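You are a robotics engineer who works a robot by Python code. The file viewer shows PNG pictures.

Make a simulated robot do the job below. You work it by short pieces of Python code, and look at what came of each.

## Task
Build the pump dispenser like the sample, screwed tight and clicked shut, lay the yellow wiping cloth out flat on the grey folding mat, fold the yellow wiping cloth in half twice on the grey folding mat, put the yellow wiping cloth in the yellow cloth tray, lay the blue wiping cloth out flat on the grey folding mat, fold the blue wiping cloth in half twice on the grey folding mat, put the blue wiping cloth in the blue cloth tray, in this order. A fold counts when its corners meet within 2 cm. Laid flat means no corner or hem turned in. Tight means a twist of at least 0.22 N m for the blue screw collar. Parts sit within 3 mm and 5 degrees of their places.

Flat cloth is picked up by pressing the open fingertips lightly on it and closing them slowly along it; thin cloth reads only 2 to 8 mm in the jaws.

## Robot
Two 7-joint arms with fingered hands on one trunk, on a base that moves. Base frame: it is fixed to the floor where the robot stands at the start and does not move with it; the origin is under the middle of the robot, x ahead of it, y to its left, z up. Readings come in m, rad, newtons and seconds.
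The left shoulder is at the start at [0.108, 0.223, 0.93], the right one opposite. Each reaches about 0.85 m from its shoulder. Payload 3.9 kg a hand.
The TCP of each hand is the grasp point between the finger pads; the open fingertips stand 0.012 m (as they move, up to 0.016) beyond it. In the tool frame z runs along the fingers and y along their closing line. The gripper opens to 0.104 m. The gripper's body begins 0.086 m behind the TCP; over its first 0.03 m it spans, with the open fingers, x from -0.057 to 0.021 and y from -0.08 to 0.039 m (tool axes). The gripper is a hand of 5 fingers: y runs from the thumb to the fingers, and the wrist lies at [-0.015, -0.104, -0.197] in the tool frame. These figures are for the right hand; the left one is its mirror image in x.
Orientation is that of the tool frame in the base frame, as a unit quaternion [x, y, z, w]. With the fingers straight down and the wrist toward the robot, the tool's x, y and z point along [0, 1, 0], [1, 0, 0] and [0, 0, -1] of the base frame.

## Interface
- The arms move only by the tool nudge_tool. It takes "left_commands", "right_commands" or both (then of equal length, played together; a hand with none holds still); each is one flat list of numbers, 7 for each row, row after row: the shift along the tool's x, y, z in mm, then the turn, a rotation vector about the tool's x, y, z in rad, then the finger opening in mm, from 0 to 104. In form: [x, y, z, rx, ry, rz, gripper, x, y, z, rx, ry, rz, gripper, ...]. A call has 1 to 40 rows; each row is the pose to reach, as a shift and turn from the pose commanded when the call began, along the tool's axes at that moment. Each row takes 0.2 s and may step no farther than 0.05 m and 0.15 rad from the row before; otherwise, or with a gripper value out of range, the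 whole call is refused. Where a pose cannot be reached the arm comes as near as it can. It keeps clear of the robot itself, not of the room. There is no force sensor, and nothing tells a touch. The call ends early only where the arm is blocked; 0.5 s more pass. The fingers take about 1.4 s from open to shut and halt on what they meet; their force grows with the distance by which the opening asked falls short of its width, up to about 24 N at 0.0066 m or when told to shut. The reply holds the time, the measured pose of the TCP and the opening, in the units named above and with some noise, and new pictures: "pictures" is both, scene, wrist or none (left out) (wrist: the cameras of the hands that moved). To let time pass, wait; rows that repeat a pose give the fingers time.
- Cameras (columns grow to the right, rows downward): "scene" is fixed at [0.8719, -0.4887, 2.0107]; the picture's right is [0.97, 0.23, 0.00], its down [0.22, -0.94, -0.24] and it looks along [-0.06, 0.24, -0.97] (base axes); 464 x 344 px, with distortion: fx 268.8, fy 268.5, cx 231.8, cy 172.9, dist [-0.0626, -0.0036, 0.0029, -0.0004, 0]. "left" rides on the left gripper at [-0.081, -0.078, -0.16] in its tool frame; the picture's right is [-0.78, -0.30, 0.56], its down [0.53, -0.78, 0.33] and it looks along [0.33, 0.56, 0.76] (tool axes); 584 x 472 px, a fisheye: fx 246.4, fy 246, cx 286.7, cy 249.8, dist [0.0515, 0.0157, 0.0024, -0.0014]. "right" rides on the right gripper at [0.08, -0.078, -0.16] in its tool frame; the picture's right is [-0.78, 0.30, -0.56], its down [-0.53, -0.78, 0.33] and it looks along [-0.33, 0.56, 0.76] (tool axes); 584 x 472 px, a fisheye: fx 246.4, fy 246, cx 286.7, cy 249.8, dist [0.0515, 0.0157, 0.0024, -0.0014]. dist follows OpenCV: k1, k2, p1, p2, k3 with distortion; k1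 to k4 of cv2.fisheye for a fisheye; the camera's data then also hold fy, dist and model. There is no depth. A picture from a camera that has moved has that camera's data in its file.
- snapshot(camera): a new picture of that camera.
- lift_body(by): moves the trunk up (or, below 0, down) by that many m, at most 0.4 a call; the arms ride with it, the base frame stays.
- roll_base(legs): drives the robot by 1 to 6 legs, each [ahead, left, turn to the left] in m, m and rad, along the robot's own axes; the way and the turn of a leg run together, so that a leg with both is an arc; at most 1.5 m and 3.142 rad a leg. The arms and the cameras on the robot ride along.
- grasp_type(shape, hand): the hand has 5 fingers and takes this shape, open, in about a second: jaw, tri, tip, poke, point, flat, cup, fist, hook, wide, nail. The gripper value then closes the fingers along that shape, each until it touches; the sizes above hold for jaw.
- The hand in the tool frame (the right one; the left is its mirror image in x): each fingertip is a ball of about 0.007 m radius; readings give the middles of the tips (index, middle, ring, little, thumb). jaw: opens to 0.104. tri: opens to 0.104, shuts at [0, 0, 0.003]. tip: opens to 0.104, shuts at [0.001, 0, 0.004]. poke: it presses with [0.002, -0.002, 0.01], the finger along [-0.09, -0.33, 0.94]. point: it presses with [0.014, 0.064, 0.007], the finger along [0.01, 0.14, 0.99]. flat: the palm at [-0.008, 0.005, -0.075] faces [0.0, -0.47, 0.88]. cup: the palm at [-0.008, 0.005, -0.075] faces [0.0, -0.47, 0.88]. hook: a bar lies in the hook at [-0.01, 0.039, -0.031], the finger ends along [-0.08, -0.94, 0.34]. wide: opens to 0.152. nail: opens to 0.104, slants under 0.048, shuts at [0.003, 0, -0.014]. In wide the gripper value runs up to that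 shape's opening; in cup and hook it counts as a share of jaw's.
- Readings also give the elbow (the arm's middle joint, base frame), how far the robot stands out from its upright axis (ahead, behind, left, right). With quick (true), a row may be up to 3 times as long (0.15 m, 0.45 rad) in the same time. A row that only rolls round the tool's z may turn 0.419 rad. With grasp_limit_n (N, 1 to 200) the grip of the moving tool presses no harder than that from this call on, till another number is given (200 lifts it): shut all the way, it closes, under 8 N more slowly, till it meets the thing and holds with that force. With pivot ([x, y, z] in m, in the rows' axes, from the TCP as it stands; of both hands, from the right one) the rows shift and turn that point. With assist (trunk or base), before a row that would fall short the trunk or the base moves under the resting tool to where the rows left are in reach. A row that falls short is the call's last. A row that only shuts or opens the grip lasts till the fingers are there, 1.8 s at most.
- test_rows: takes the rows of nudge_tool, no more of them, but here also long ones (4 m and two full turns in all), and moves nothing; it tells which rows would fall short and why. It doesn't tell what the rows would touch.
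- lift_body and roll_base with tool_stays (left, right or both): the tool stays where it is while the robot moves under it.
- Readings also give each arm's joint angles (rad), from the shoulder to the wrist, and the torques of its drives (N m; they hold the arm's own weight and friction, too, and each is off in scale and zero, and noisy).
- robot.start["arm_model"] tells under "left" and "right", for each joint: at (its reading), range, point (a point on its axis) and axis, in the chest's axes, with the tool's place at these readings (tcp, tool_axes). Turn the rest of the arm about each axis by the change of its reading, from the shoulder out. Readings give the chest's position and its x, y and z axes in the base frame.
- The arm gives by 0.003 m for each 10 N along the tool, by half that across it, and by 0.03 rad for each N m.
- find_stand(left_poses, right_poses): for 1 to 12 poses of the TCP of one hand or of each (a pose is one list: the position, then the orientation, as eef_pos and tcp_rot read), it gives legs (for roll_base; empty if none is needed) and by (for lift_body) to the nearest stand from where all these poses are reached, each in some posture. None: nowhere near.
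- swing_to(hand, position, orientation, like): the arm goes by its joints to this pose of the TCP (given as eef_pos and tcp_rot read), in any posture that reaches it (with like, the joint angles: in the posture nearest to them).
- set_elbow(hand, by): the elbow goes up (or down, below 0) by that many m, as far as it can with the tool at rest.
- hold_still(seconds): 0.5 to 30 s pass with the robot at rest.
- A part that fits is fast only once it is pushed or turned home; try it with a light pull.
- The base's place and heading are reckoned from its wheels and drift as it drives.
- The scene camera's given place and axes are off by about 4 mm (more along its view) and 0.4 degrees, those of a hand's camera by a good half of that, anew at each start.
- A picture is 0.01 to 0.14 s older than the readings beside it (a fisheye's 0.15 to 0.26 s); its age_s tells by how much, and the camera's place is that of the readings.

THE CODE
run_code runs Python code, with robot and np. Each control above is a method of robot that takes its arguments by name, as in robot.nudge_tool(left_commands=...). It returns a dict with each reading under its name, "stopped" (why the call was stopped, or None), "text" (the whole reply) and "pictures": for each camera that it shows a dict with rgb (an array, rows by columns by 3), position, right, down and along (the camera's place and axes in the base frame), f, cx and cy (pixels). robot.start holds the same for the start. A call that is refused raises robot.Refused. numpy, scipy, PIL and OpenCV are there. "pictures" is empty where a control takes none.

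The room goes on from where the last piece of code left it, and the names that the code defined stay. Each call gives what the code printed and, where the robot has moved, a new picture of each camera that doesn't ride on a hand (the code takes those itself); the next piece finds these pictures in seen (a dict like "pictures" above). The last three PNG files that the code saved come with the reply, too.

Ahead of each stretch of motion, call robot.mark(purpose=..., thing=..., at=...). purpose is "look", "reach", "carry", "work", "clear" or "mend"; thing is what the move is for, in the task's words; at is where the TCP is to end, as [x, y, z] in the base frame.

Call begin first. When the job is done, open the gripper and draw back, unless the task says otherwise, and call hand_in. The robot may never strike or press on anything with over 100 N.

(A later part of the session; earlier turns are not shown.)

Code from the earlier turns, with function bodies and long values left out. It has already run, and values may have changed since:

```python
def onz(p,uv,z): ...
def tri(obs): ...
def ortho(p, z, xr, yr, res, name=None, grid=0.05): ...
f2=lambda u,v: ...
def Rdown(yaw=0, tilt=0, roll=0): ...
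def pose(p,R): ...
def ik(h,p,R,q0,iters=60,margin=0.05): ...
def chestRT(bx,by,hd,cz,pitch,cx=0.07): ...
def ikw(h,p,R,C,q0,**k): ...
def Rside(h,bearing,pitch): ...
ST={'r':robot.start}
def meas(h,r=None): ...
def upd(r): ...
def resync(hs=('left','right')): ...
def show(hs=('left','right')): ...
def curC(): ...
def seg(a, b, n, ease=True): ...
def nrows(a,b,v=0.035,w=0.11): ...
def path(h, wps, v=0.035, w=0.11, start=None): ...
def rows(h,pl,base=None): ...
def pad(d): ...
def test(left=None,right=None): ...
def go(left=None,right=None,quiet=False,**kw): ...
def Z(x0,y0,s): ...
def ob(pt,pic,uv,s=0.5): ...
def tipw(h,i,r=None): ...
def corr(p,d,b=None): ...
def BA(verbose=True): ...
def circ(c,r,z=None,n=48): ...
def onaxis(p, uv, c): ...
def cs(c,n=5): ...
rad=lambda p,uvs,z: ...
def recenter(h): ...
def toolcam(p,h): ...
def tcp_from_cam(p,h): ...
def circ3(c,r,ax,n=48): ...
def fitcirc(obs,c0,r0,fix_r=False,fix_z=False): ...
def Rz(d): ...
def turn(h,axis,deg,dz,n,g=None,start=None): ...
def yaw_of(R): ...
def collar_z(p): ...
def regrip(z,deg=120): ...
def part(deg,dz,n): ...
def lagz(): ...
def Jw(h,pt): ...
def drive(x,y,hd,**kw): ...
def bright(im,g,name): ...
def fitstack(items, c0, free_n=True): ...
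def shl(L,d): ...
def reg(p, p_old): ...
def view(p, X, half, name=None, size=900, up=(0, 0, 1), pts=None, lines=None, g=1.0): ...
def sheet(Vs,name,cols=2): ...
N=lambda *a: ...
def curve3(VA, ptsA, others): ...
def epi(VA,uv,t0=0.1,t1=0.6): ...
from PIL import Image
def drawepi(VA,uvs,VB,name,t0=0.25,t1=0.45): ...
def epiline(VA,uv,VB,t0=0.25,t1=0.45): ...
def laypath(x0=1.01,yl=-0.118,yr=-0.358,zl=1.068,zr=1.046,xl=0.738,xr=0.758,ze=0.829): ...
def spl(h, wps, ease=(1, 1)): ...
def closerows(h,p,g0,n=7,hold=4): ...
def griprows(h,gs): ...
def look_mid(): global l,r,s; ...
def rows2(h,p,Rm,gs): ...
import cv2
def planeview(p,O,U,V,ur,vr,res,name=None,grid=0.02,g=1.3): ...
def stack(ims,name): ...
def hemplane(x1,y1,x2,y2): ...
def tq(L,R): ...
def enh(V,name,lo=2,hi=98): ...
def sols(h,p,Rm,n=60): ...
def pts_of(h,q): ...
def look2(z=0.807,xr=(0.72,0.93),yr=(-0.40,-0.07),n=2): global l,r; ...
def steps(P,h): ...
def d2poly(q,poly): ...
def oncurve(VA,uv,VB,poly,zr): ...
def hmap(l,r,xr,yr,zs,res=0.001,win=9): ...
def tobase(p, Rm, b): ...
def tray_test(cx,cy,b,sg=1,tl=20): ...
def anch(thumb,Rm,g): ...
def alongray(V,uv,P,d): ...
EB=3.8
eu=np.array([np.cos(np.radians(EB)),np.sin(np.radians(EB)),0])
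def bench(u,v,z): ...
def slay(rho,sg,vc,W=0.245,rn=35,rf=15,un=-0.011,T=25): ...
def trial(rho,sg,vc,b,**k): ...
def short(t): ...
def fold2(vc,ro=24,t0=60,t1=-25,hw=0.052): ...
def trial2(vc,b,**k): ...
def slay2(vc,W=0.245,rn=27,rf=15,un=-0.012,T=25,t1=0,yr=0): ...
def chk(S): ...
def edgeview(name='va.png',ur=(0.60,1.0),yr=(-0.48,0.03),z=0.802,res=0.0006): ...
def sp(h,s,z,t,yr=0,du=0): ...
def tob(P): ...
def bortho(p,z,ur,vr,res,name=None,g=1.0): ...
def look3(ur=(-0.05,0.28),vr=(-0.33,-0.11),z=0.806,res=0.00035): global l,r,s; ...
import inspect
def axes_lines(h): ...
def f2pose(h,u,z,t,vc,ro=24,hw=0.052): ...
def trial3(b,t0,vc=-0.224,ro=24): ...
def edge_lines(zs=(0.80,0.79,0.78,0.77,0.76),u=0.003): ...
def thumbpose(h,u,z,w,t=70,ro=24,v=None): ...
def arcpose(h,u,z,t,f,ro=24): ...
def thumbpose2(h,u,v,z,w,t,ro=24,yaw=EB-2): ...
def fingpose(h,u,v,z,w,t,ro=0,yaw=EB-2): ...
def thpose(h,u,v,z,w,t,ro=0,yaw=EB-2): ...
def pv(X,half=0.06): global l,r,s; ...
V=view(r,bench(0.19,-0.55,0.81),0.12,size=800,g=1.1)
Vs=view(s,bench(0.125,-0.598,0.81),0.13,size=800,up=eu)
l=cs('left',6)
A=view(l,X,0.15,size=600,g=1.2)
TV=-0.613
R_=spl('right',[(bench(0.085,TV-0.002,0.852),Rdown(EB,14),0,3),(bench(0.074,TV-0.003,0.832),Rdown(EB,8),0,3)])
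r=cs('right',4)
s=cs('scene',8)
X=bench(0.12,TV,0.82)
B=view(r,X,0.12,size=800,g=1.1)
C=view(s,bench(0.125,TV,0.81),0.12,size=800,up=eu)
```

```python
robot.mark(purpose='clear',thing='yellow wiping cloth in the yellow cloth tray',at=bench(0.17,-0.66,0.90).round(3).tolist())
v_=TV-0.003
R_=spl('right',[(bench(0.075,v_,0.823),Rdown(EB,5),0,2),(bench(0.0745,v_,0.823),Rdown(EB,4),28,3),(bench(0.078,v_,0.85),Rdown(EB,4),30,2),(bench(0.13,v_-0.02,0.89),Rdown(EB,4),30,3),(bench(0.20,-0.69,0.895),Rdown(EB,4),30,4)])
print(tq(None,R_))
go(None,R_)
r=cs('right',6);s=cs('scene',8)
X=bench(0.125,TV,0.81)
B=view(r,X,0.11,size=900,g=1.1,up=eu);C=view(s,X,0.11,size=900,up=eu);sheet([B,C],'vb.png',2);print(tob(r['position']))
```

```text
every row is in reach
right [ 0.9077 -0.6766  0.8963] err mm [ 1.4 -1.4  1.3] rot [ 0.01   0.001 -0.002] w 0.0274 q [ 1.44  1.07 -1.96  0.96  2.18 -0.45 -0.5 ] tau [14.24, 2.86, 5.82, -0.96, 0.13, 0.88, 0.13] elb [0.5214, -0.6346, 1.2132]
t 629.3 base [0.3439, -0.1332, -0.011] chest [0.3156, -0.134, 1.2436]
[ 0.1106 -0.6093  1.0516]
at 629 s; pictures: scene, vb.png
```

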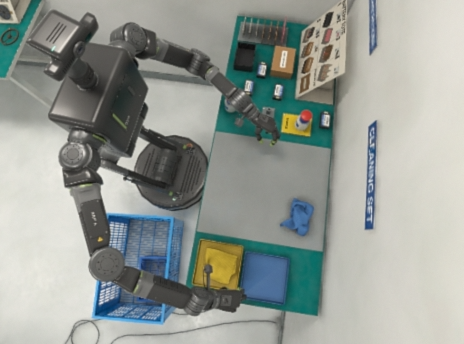

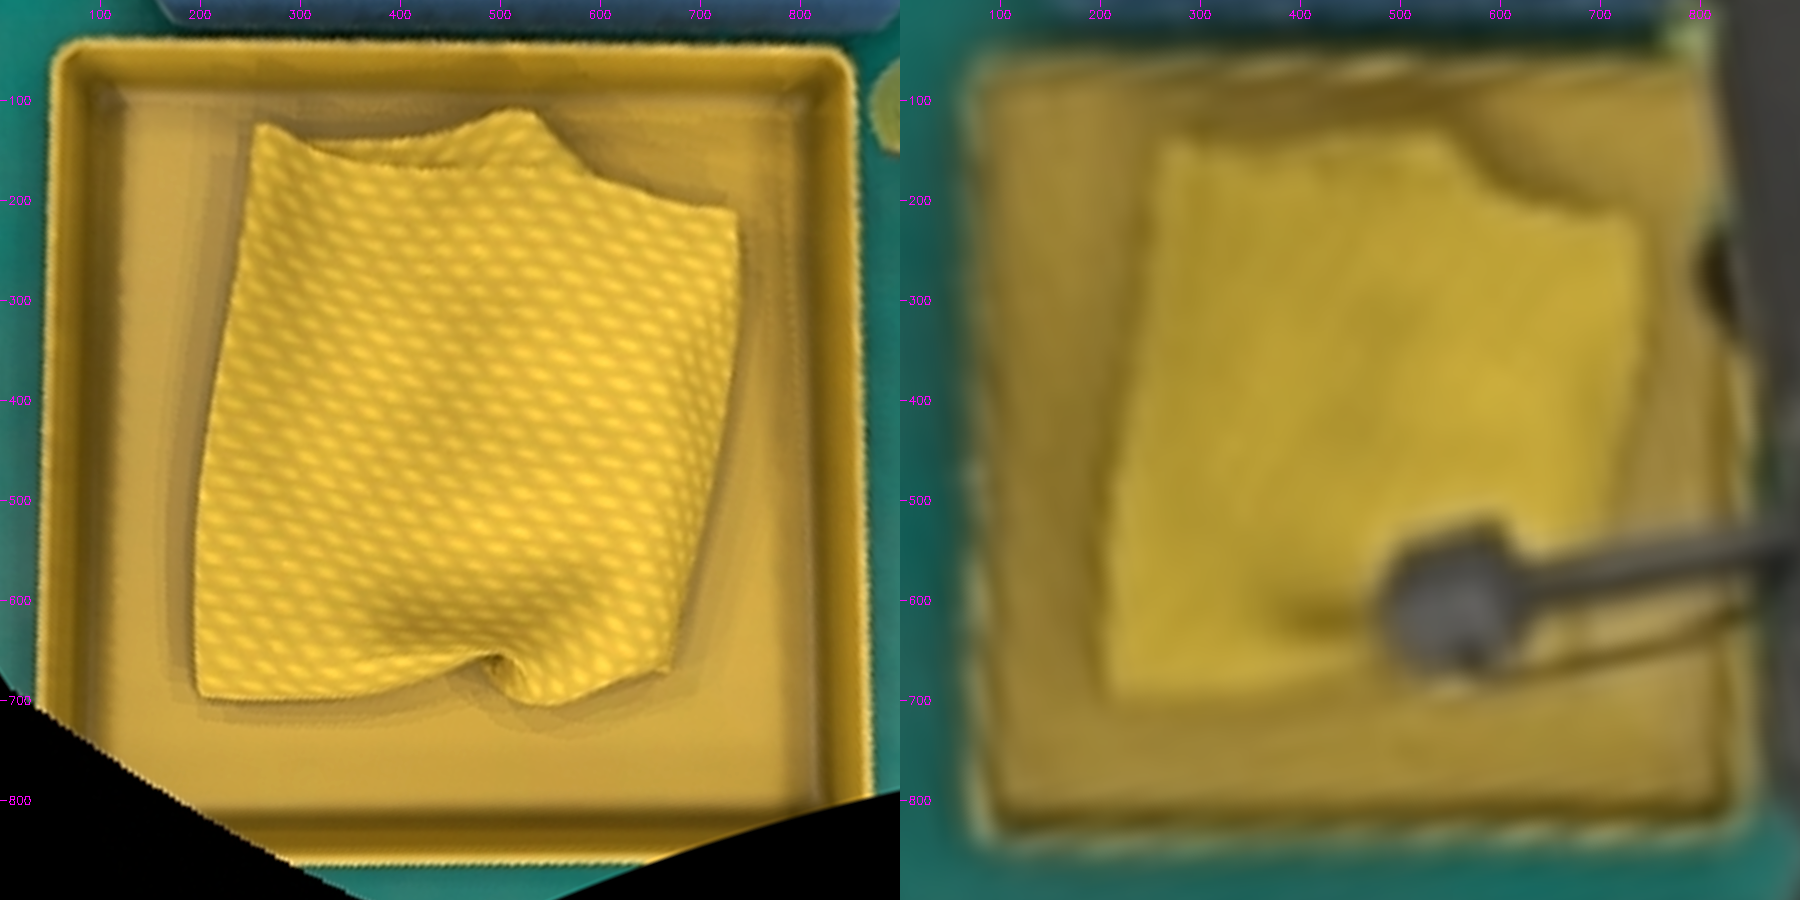

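```python
r=cs('right',10);rT=r
Vs=[view(r,bench(u,v,0.812),0.04,size=620,up=eu,g=1.05) for u in (0.175,0.095) for v in (-0.585,-0.63,-0.665)]
sheet(Vs,'va.png',3)
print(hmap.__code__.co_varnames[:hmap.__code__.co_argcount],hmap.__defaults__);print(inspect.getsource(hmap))
```

```text
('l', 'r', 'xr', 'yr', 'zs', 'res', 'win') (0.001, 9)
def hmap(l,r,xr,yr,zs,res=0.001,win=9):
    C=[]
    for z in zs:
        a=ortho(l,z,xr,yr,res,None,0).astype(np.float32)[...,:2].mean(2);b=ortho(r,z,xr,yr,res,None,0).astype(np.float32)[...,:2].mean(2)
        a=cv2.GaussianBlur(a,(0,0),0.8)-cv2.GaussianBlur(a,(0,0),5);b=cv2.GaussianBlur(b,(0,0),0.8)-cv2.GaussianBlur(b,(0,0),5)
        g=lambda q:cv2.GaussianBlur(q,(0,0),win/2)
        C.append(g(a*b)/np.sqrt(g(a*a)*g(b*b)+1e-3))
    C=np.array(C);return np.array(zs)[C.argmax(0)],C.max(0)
at 629 s; pictures: va.png
```

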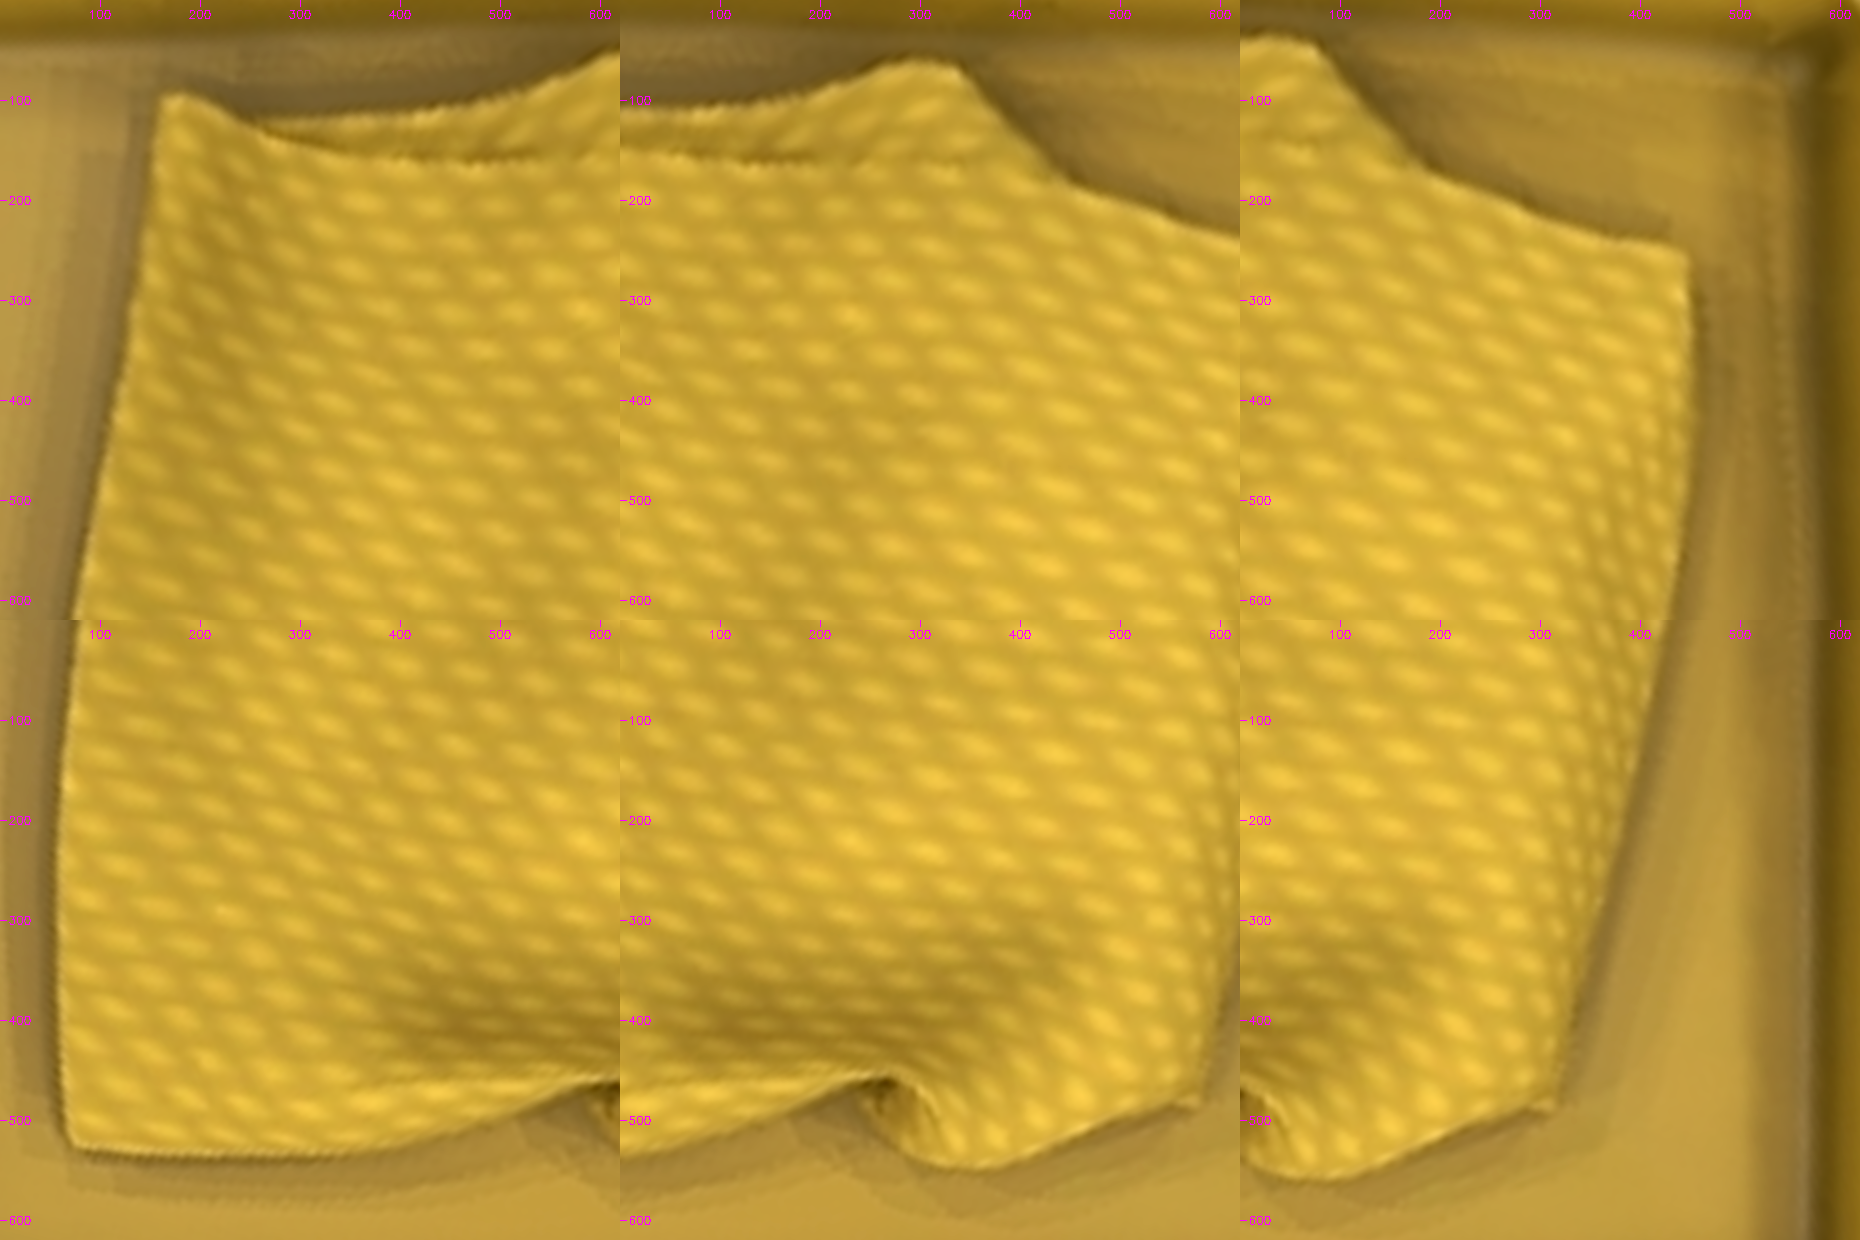

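```python
robot.mark(purpose='mend',thing='yellow wiping cloth, corners tucked under in the tray',at=bench(0.075,-0.618,0.82).round(3).tolist())
print(tob(onz(B,(488,655),0.825)),tob(onz(B,(488,655),0.815)))
R_=spl('right',[(bench(0.12,-0.635,0.885),Rdown(EB,4),30,4),(bench(0.078,-0.619,0.848),Rdown(EB,4),30,4)])
go(None,R_)
r=cs('right',6)
V1=view(r,bench(0.075,-0.618,0.82),0.05,size=800,g=1.1);V2=view(rT,bench(0.075,-0.618,0.82),0.05,size=800,g=1.1,up=eu);sheet([V1,V2],'va.png')
print([np.round(tob(tipw('right',i)),4).tolist() for i in (0,1,4)])
H,Cc=hmap(rT,r,(0.74,0.92),(-0.70,-0.52),np.arange(0.80,0.85,0.001),0.0005,14)
im=cv2.applyColorMap(np.clip((H-0.80)/0.04*255,0,255).astype(np.uint8),cv2.COLORMAP_JET)[...,::-1].copy();im[Cc<0.45]=0
o=ortho(rT,0.815,(0.74,0.92),(-0.70,-0.52),0.0005,None,0.02);Image.fromarray(cv2.resize(np.hstack([o,im]),None,fx=2,fy=2)).save('vb.png')
```

```text
[ 0.0776 -0.6214  0.825 ] [ 0.0761 -0.6219  0.815 ]
right [ 0.7804 -0.6143  0.8488] err mm [ 0.5 -1.8  0.8] rot [ 0.005 -0.002 -0.002] w 0.0275 q [ 1.47  1.39 -2.13  1.62  0.98 -0.23  0.66] tau [9.73, 1.73, 6.77, -0.06, 0.05, 0.73, 0.02] elb [0.4236, -0.6738, 1.2251]
t 631.4 base [0.3439, -0.1332, -0.011] chest [0.3157, -0.133, 1.2439]
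[[0.1005, -0.6115, 0.847], [0.1005, -0.6298, 0.8468], [0.0564, -0.621, 0.8443]]
at 631 s; pictures: scene, va.png, vb.png
```

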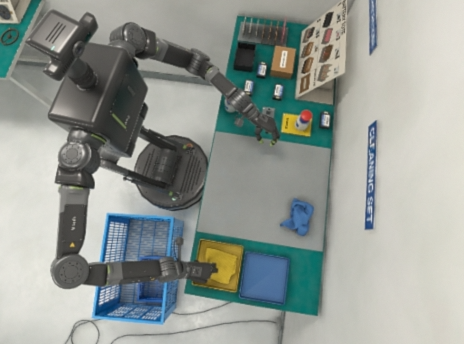

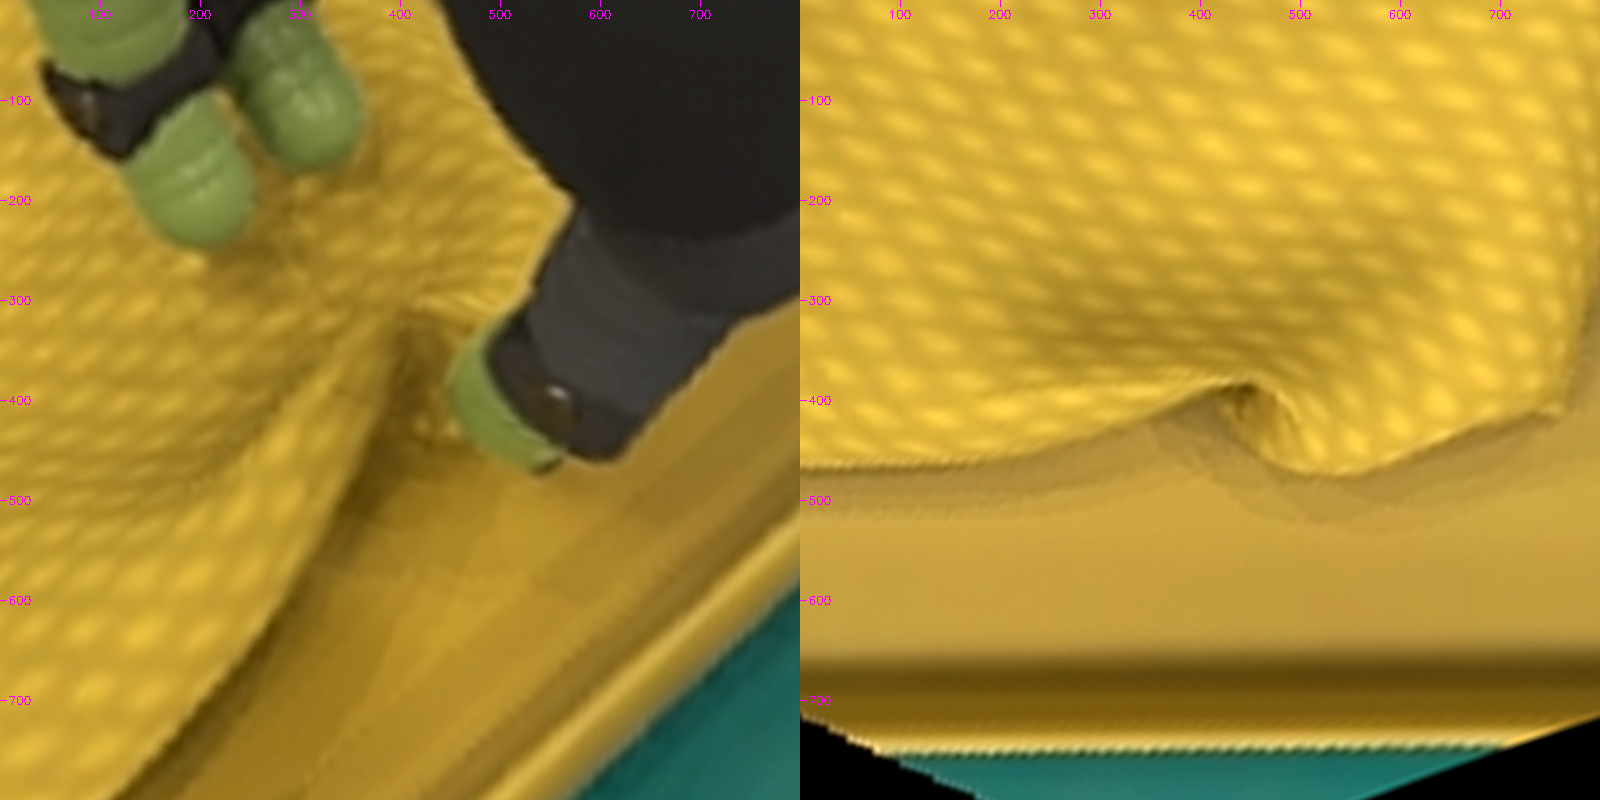

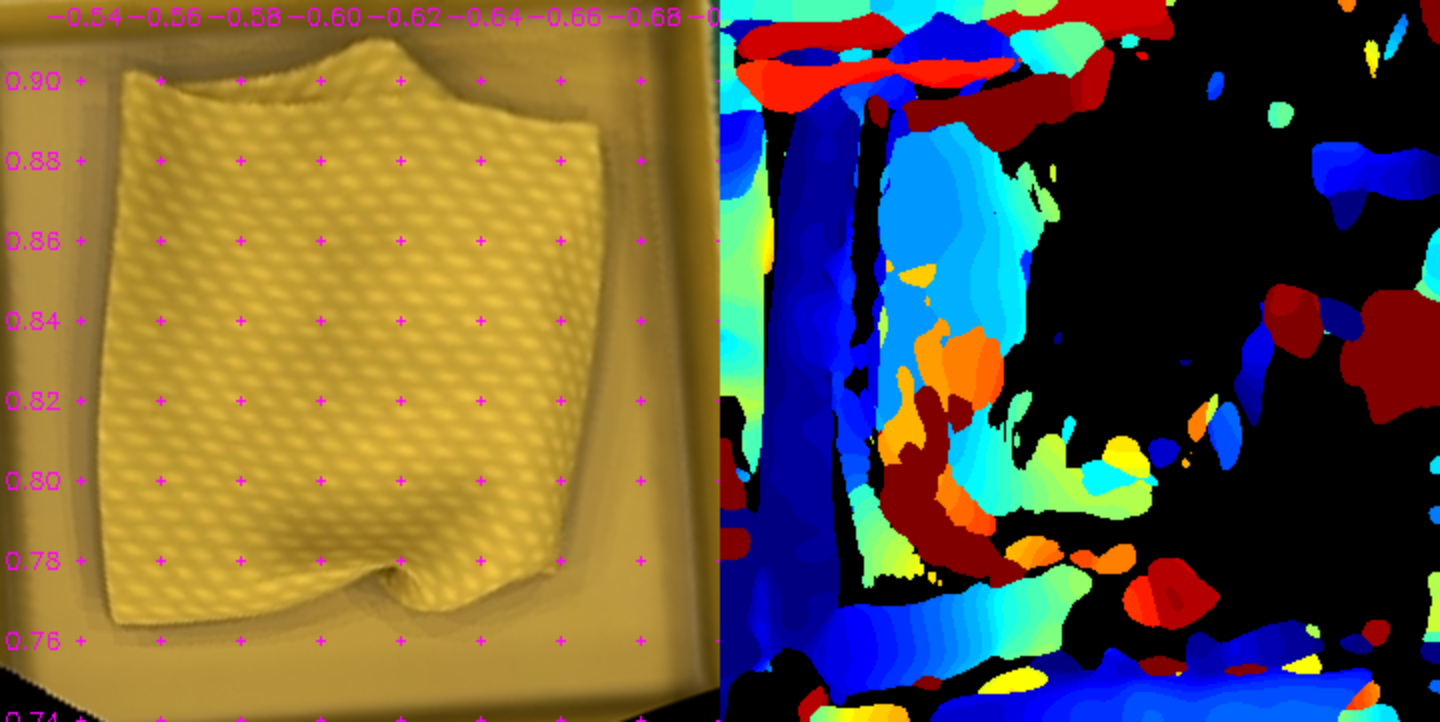

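```python
X=tri([(V1,(420,308)),(V2,(448,380))]);print(tob(X[0]),X[1])
Vf=view(r,bench(0.13,-0.60,0.82),0.10,size=900,g=1.1);Vg=view(rT,bench(0.13,-0.60,0.82),0.10,size=900,g=1.1,up=eu);sheet([Vf,Vg],'va.png')
```

```text
[ 0.0786 -0.6239  0.8302] [array([-4.9,  1. ]), array([4.3, 2.9])]
at 631 s; pictures: va.png
```

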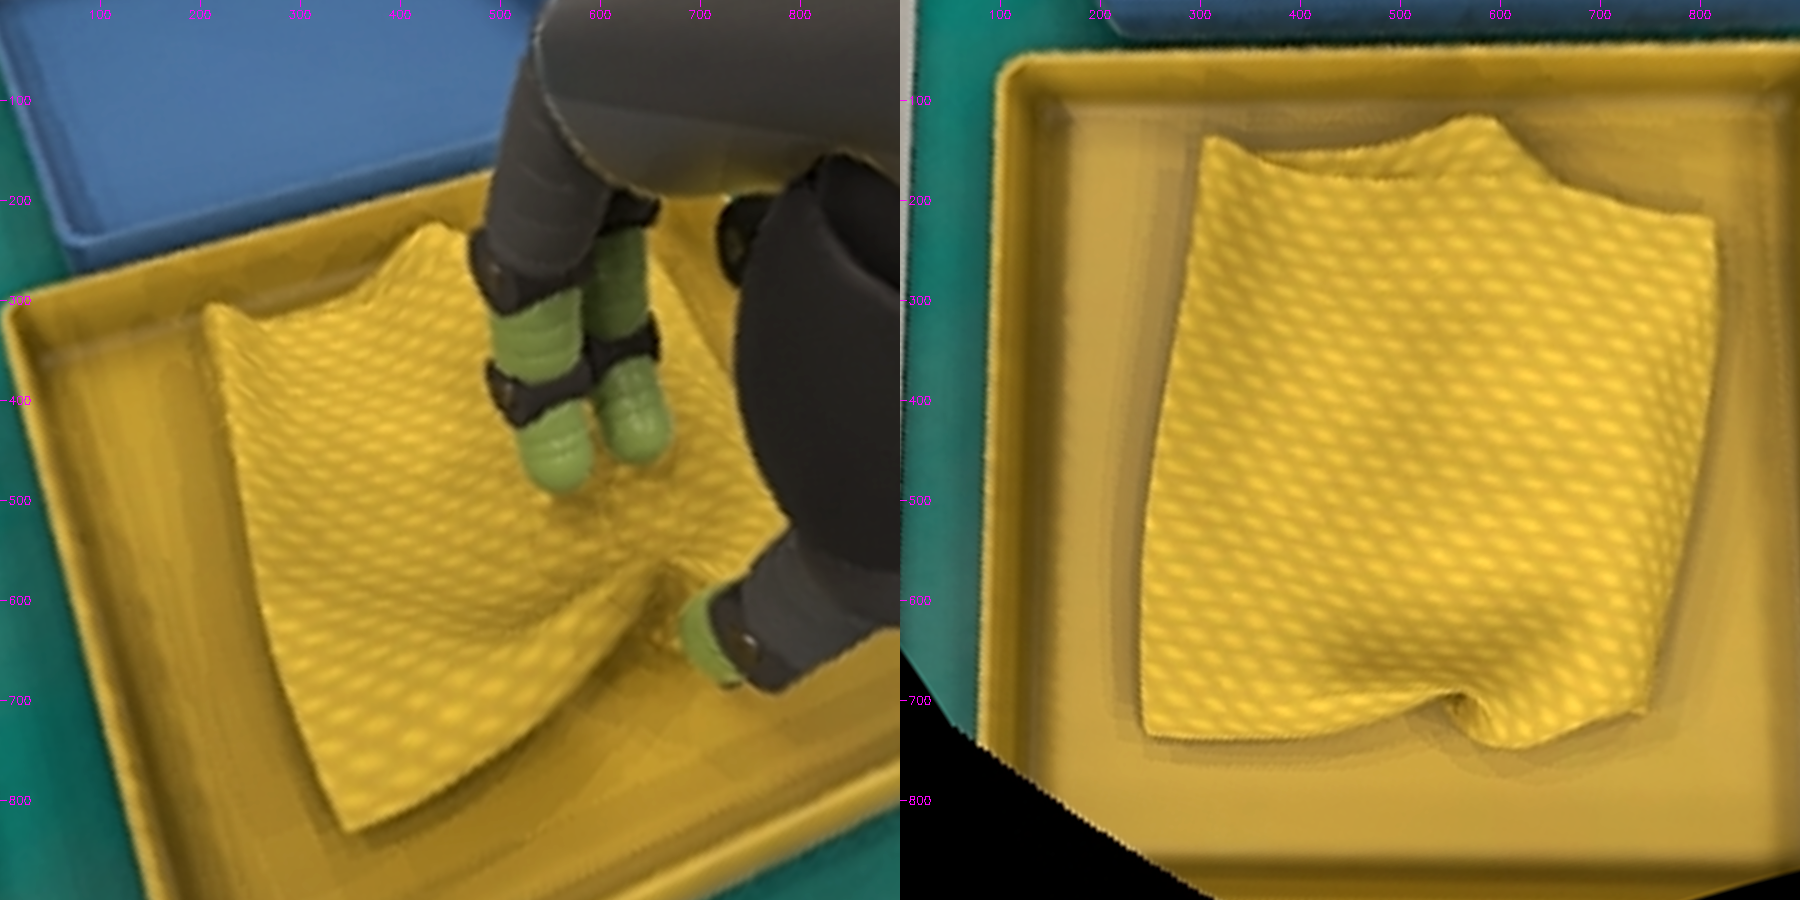

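```python
v_=-0.618
R_=spl('right',[(bench(0.078,v_,0.83),Rdown(EB,6),24,2),(bench(0.078,v_,0.817),Rdown(EB,7),22,2),(bench(0.081,v_,0.817),Rdown(EB,8),0,4),(None,None,0,2)])
go(None,R_,grasp_limit_n=10)
R_=spl('right',[(bench(0.083,v_,0.84),Rdown(EB,6),0,2),(bench(0.095,v_,0.91),Rdown(EB,0),0,4),(bench(0.07,v_,0.975),Rdown(EB,-8),0,4),(bench(-0.02,v_,0.975),Rdown(EB,-15),0,4),(bench(-0.07,v_,0.945),Rdown(EB,-18),0,4)])
print(tq(None,R_))
if ST['r']['right_gripper_width' if 'right_gripper_width' in ST['r'] else [k_ for k_ in ST['r'] if 'right' in k_ and ('width' in k_ or 'open' in k_)][0]]>0.002:
    go(None,R_)
r=cs('right',4);s=cs('scene',8)
X=tob(meas('right')[0]);X=bench(X[0],X[1],X[2]-0.07)
B=view(r,X,0.12,size=800,g=1.1,up=eu);C=view(s,X,0.15,size=800,up=eu);sheet([B,C],'vb.png',2)
```

```text
right [ 0.7813 -0.612   0.8177] err mm [-1.5 -0.7  0.7] rot [ 0.005 -0.     0.002] w 0.0127 q [ 1.07  1.36 -1.78  1.56  0.47 -0.15  1.1 ] tau [8.99, 7.62, 6.21, 0.29, -0.04, 0.3, 0.04] elb [0.4246, -0.671, 1.2001]
t 634.1 base [0.3439, -0.1332, -0.011] chest [0.3155, -0.1328, 1.2439]
every row is in reach
right [ 0.6324 -0.6207  0.9456] err mm [0.3 0.6 0.6] rot [0.004 0.003 0.002] w 0.0062 q [ 1.83  1.79 -2.03  1.98  1.39 -1.07  0.15] tau [3.8, -2.97, 7.37, 0.75, 0.0, 0.57, 0.13] elb [0.2981, -0.6791, 1.2207]
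t 638.8 base [0.3439, -0.1332, -0.011] chest [0.3152, -0.1331, 1.2426]
at 639 s; pictures: scene, vb.png
```

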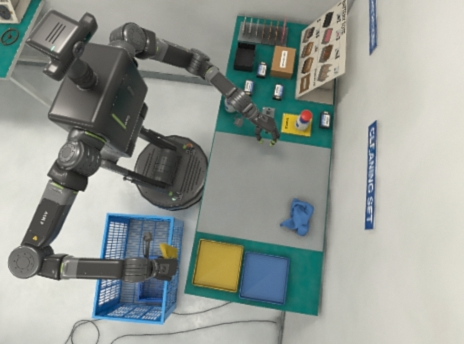

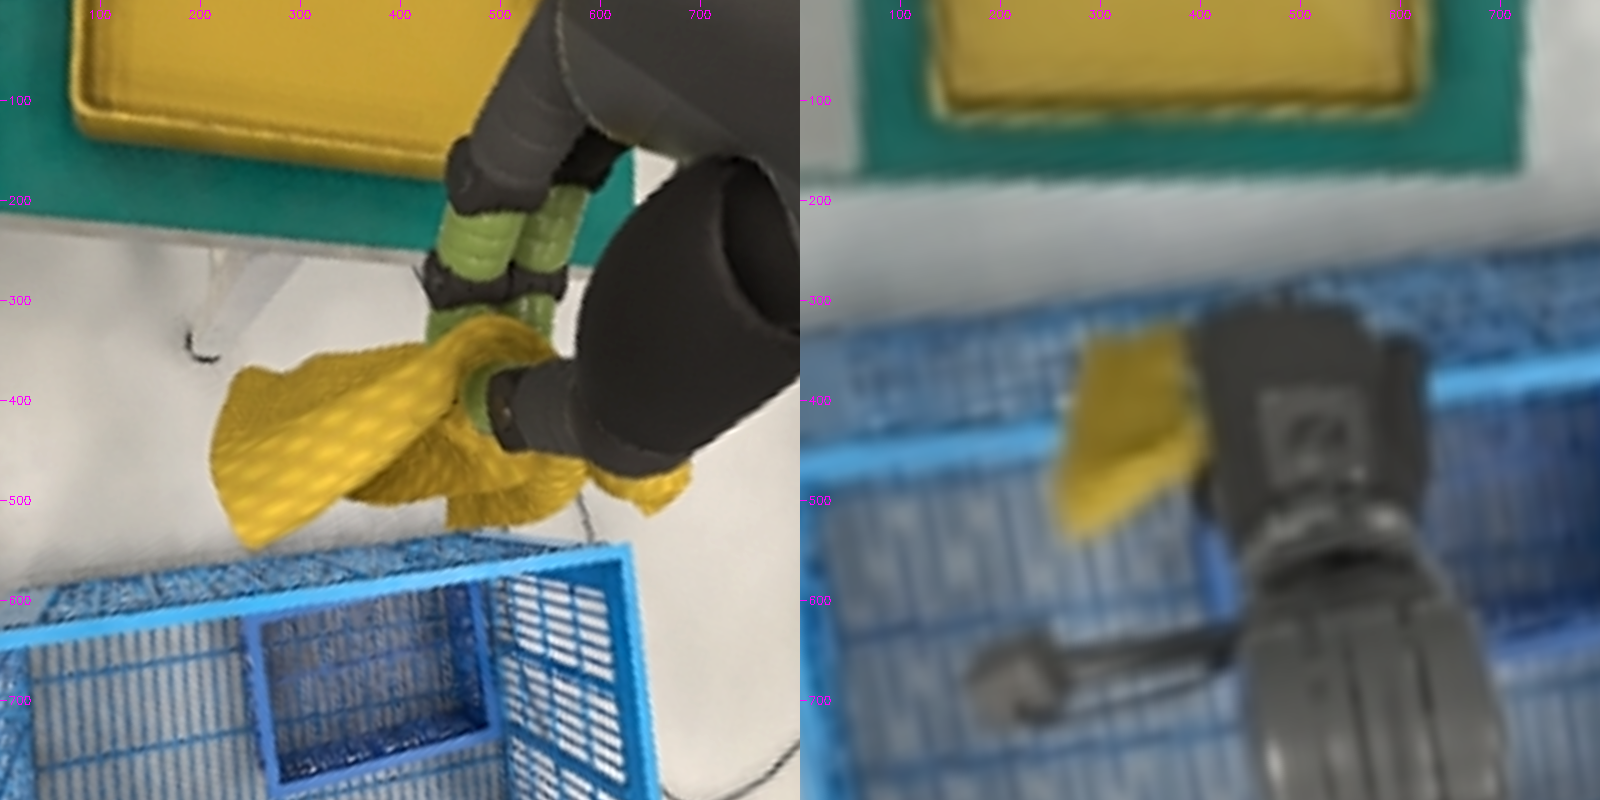

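```python
v_=-0.619
R_=spl('right',[(bench(-0.055,v_,0.90),Rdown(EB,-20),0,3),(bench(0.02,v_,0.88),Rdown(EB,-24),0,5),(bench(0.09,v_,0.864),Rdown(EB,-26),0,5),(bench(0.135,v_,0.85),Rdown(EB,-27),0,4)])
print(tq(None,R_))
go(None,R_)
r=cs('right',4);s=cs('scene',8)
X=bench(0.09,-0.615,0.82)
B=view(r,X,0.11,size=800,g=1.1,up=eu);C=view(s,X,0.13,size=800,up=eu);sheet([B,C],'vb.png',2)
```

```text
every row is in reach
right [ 0.8362 -0.6113  0.85  ] err mm [-0.5 -2.6  0. ] rot [ 0.002 -0.006  0.002] w 0.0062 q [ 1.46  0.92 -2.02  0.98  1.85 -0.91 -0.07] tau [15.63, 2.77, 5.69, -1.05, 0.03, 0.21, 0.11] elb [0.5575, -0.6079, 1.2096]
t 643.3 base [0.3439, -0.1332, -0.011] chest [0.3165, -0.1333, 1.2446]
at 643 s; pictures: scene, vb.png
```

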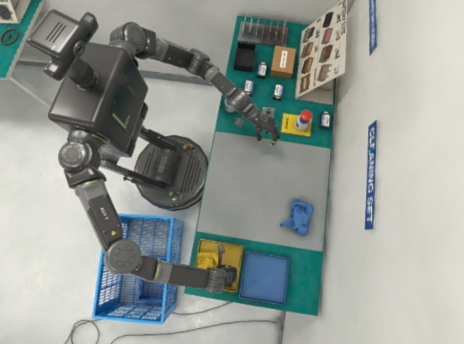

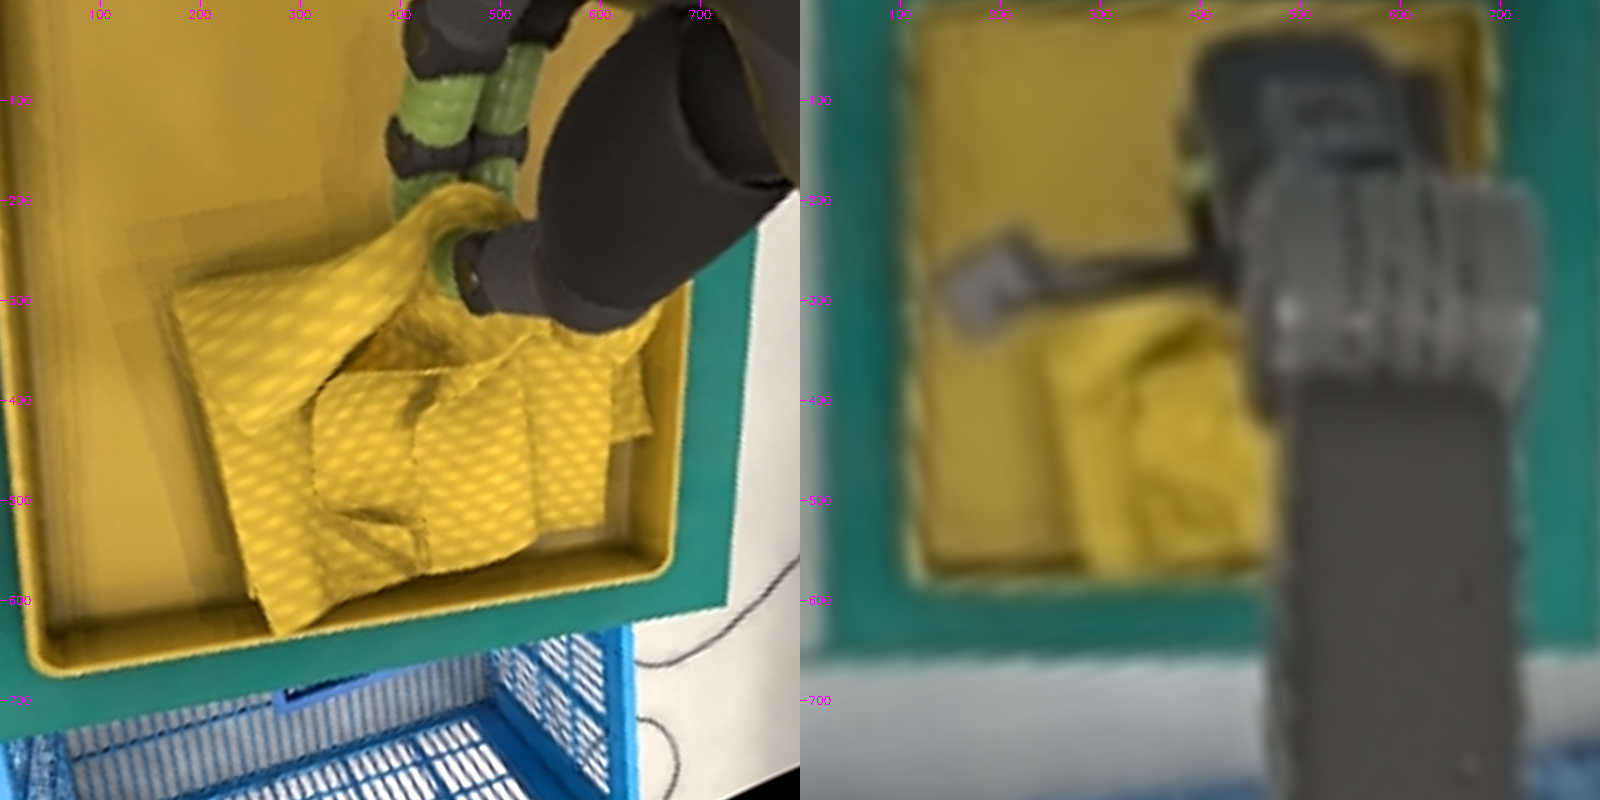

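```python
r=cs('right',10)
B=view(r,bench(0.085,-0.625,0.82),0.08,size=1400,g=1.05,up=eu,name='va.png');print(tob(r['position']));rM=r
```

```text
[ 0.1356 -0.5384  1.0293]
at 643 s; pictures: va.png
```

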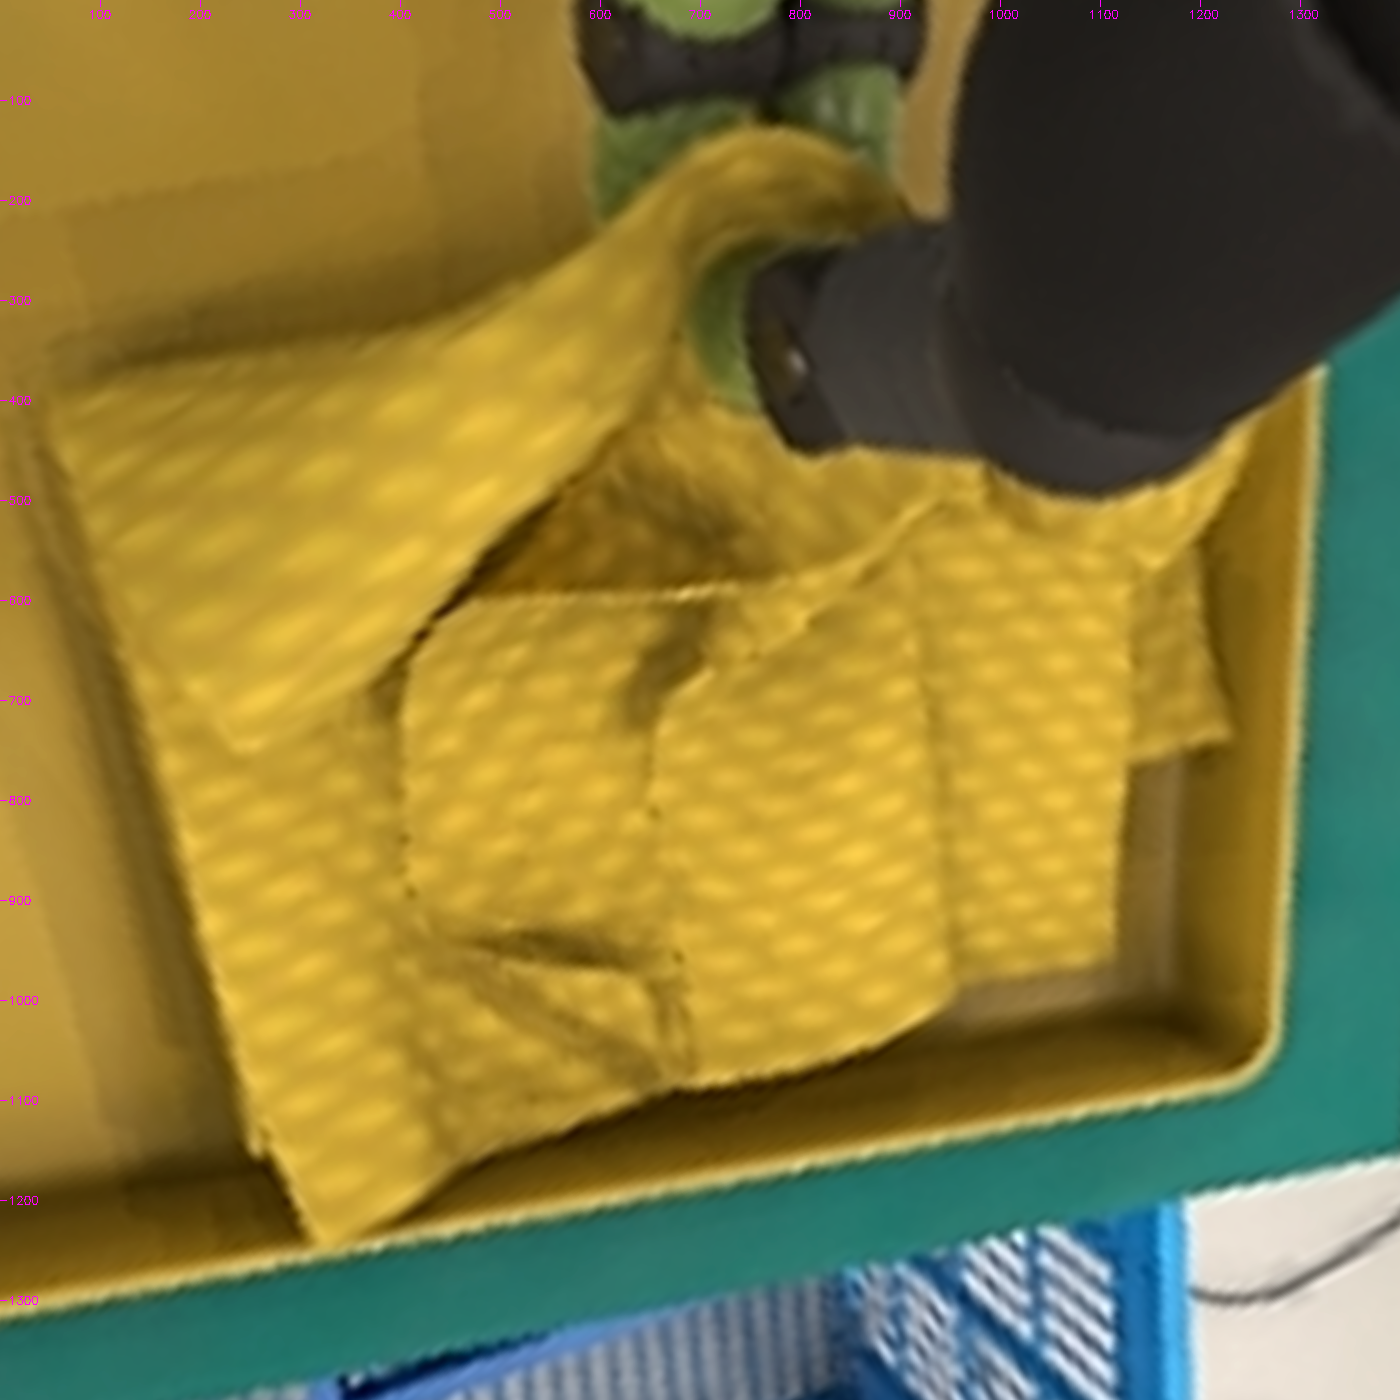

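```python
for nm,uv,z in (('C4',(1230,738),0.806),('C3',(1112,960),0.807),('fold near',(950,995),0.815),('fold far',(915,560),0.815),('flapA corner',(690,1075),0.82),('flapA far',(670,700),0.82),('flapB',(410,900),0.815),('flapB far',(440,610),0.815),('centre',(250,750),0.825),('left top',(50,400),0.815),('crease end up',(320,1245),0.82),('crease end low',(255,1155),0.81),('nose right',(1150,570),0.825)):
    print(nm,np.round(tob(onz(B,uv,z)),3))
print(tob(meas('right')[0]))
```

```text
C4 [ 0.07  -0.71   0.806]
C3 [ 0.04  -0.691  0.807]
fold near [ 0.042 -0.662  0.815]
fold far [ 0.099 -0.655  0.815]
flapA corner [ 0.039 -0.624  0.82 ]
flapA far [ 0.085 -0.621  0.82 ]
flapB [ 0.064 -0.592  0.815]
flapB far [ 0.097 -0.596  0.815]
centre [ 0.085 -0.573  0.825]
left top [ 0.121 -0.557  0.815]
crease end up [ 0.026 -0.579  0.82 ]
crease end low [ 0.034 -0.574  0.81 ]
nose right [ 0.097 -0.682  0.825]
[ 0.1343 -0.6216  0.85  ]
at 643 s; pictures: none, as the robot has not moved
```

```python
R_=spl('right',[(bench(0.16,-0.603,0.838),Rdown(EB+6,-28),0,3),(bench(0.186,-0.592,0.829),Rdown(EB+10,-28),0,4)])
print(tq(None,R_))
go(None,R_)
r=cs('right',8)
B=view(r,bench(0.125,-0.615,0.82),0.10,size=1300,g=1.05,up=eu,name='va.png')
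```

```text
every row is in reach
right [ 0.8847 -0.5803  0.8291] err mm [-1.1 -1.9  0.1] rot [ 0.003  0.004 -0.005] w 0.0045 q [ 1.33  0.64 -1.9   0.56  1.95 -1.01 -0.4 ] tau [16.09, 0.68, 4.38, -0.93, 0.53, 0.96, 0.09] elb [0.6124, -0.5393, 1.1707]
t 645.2 base [0.3438, -0.1332, -0.011] chest [0.3156, -0.1324, 1.2455]
at 645 s; pictures: scene, va.png
```

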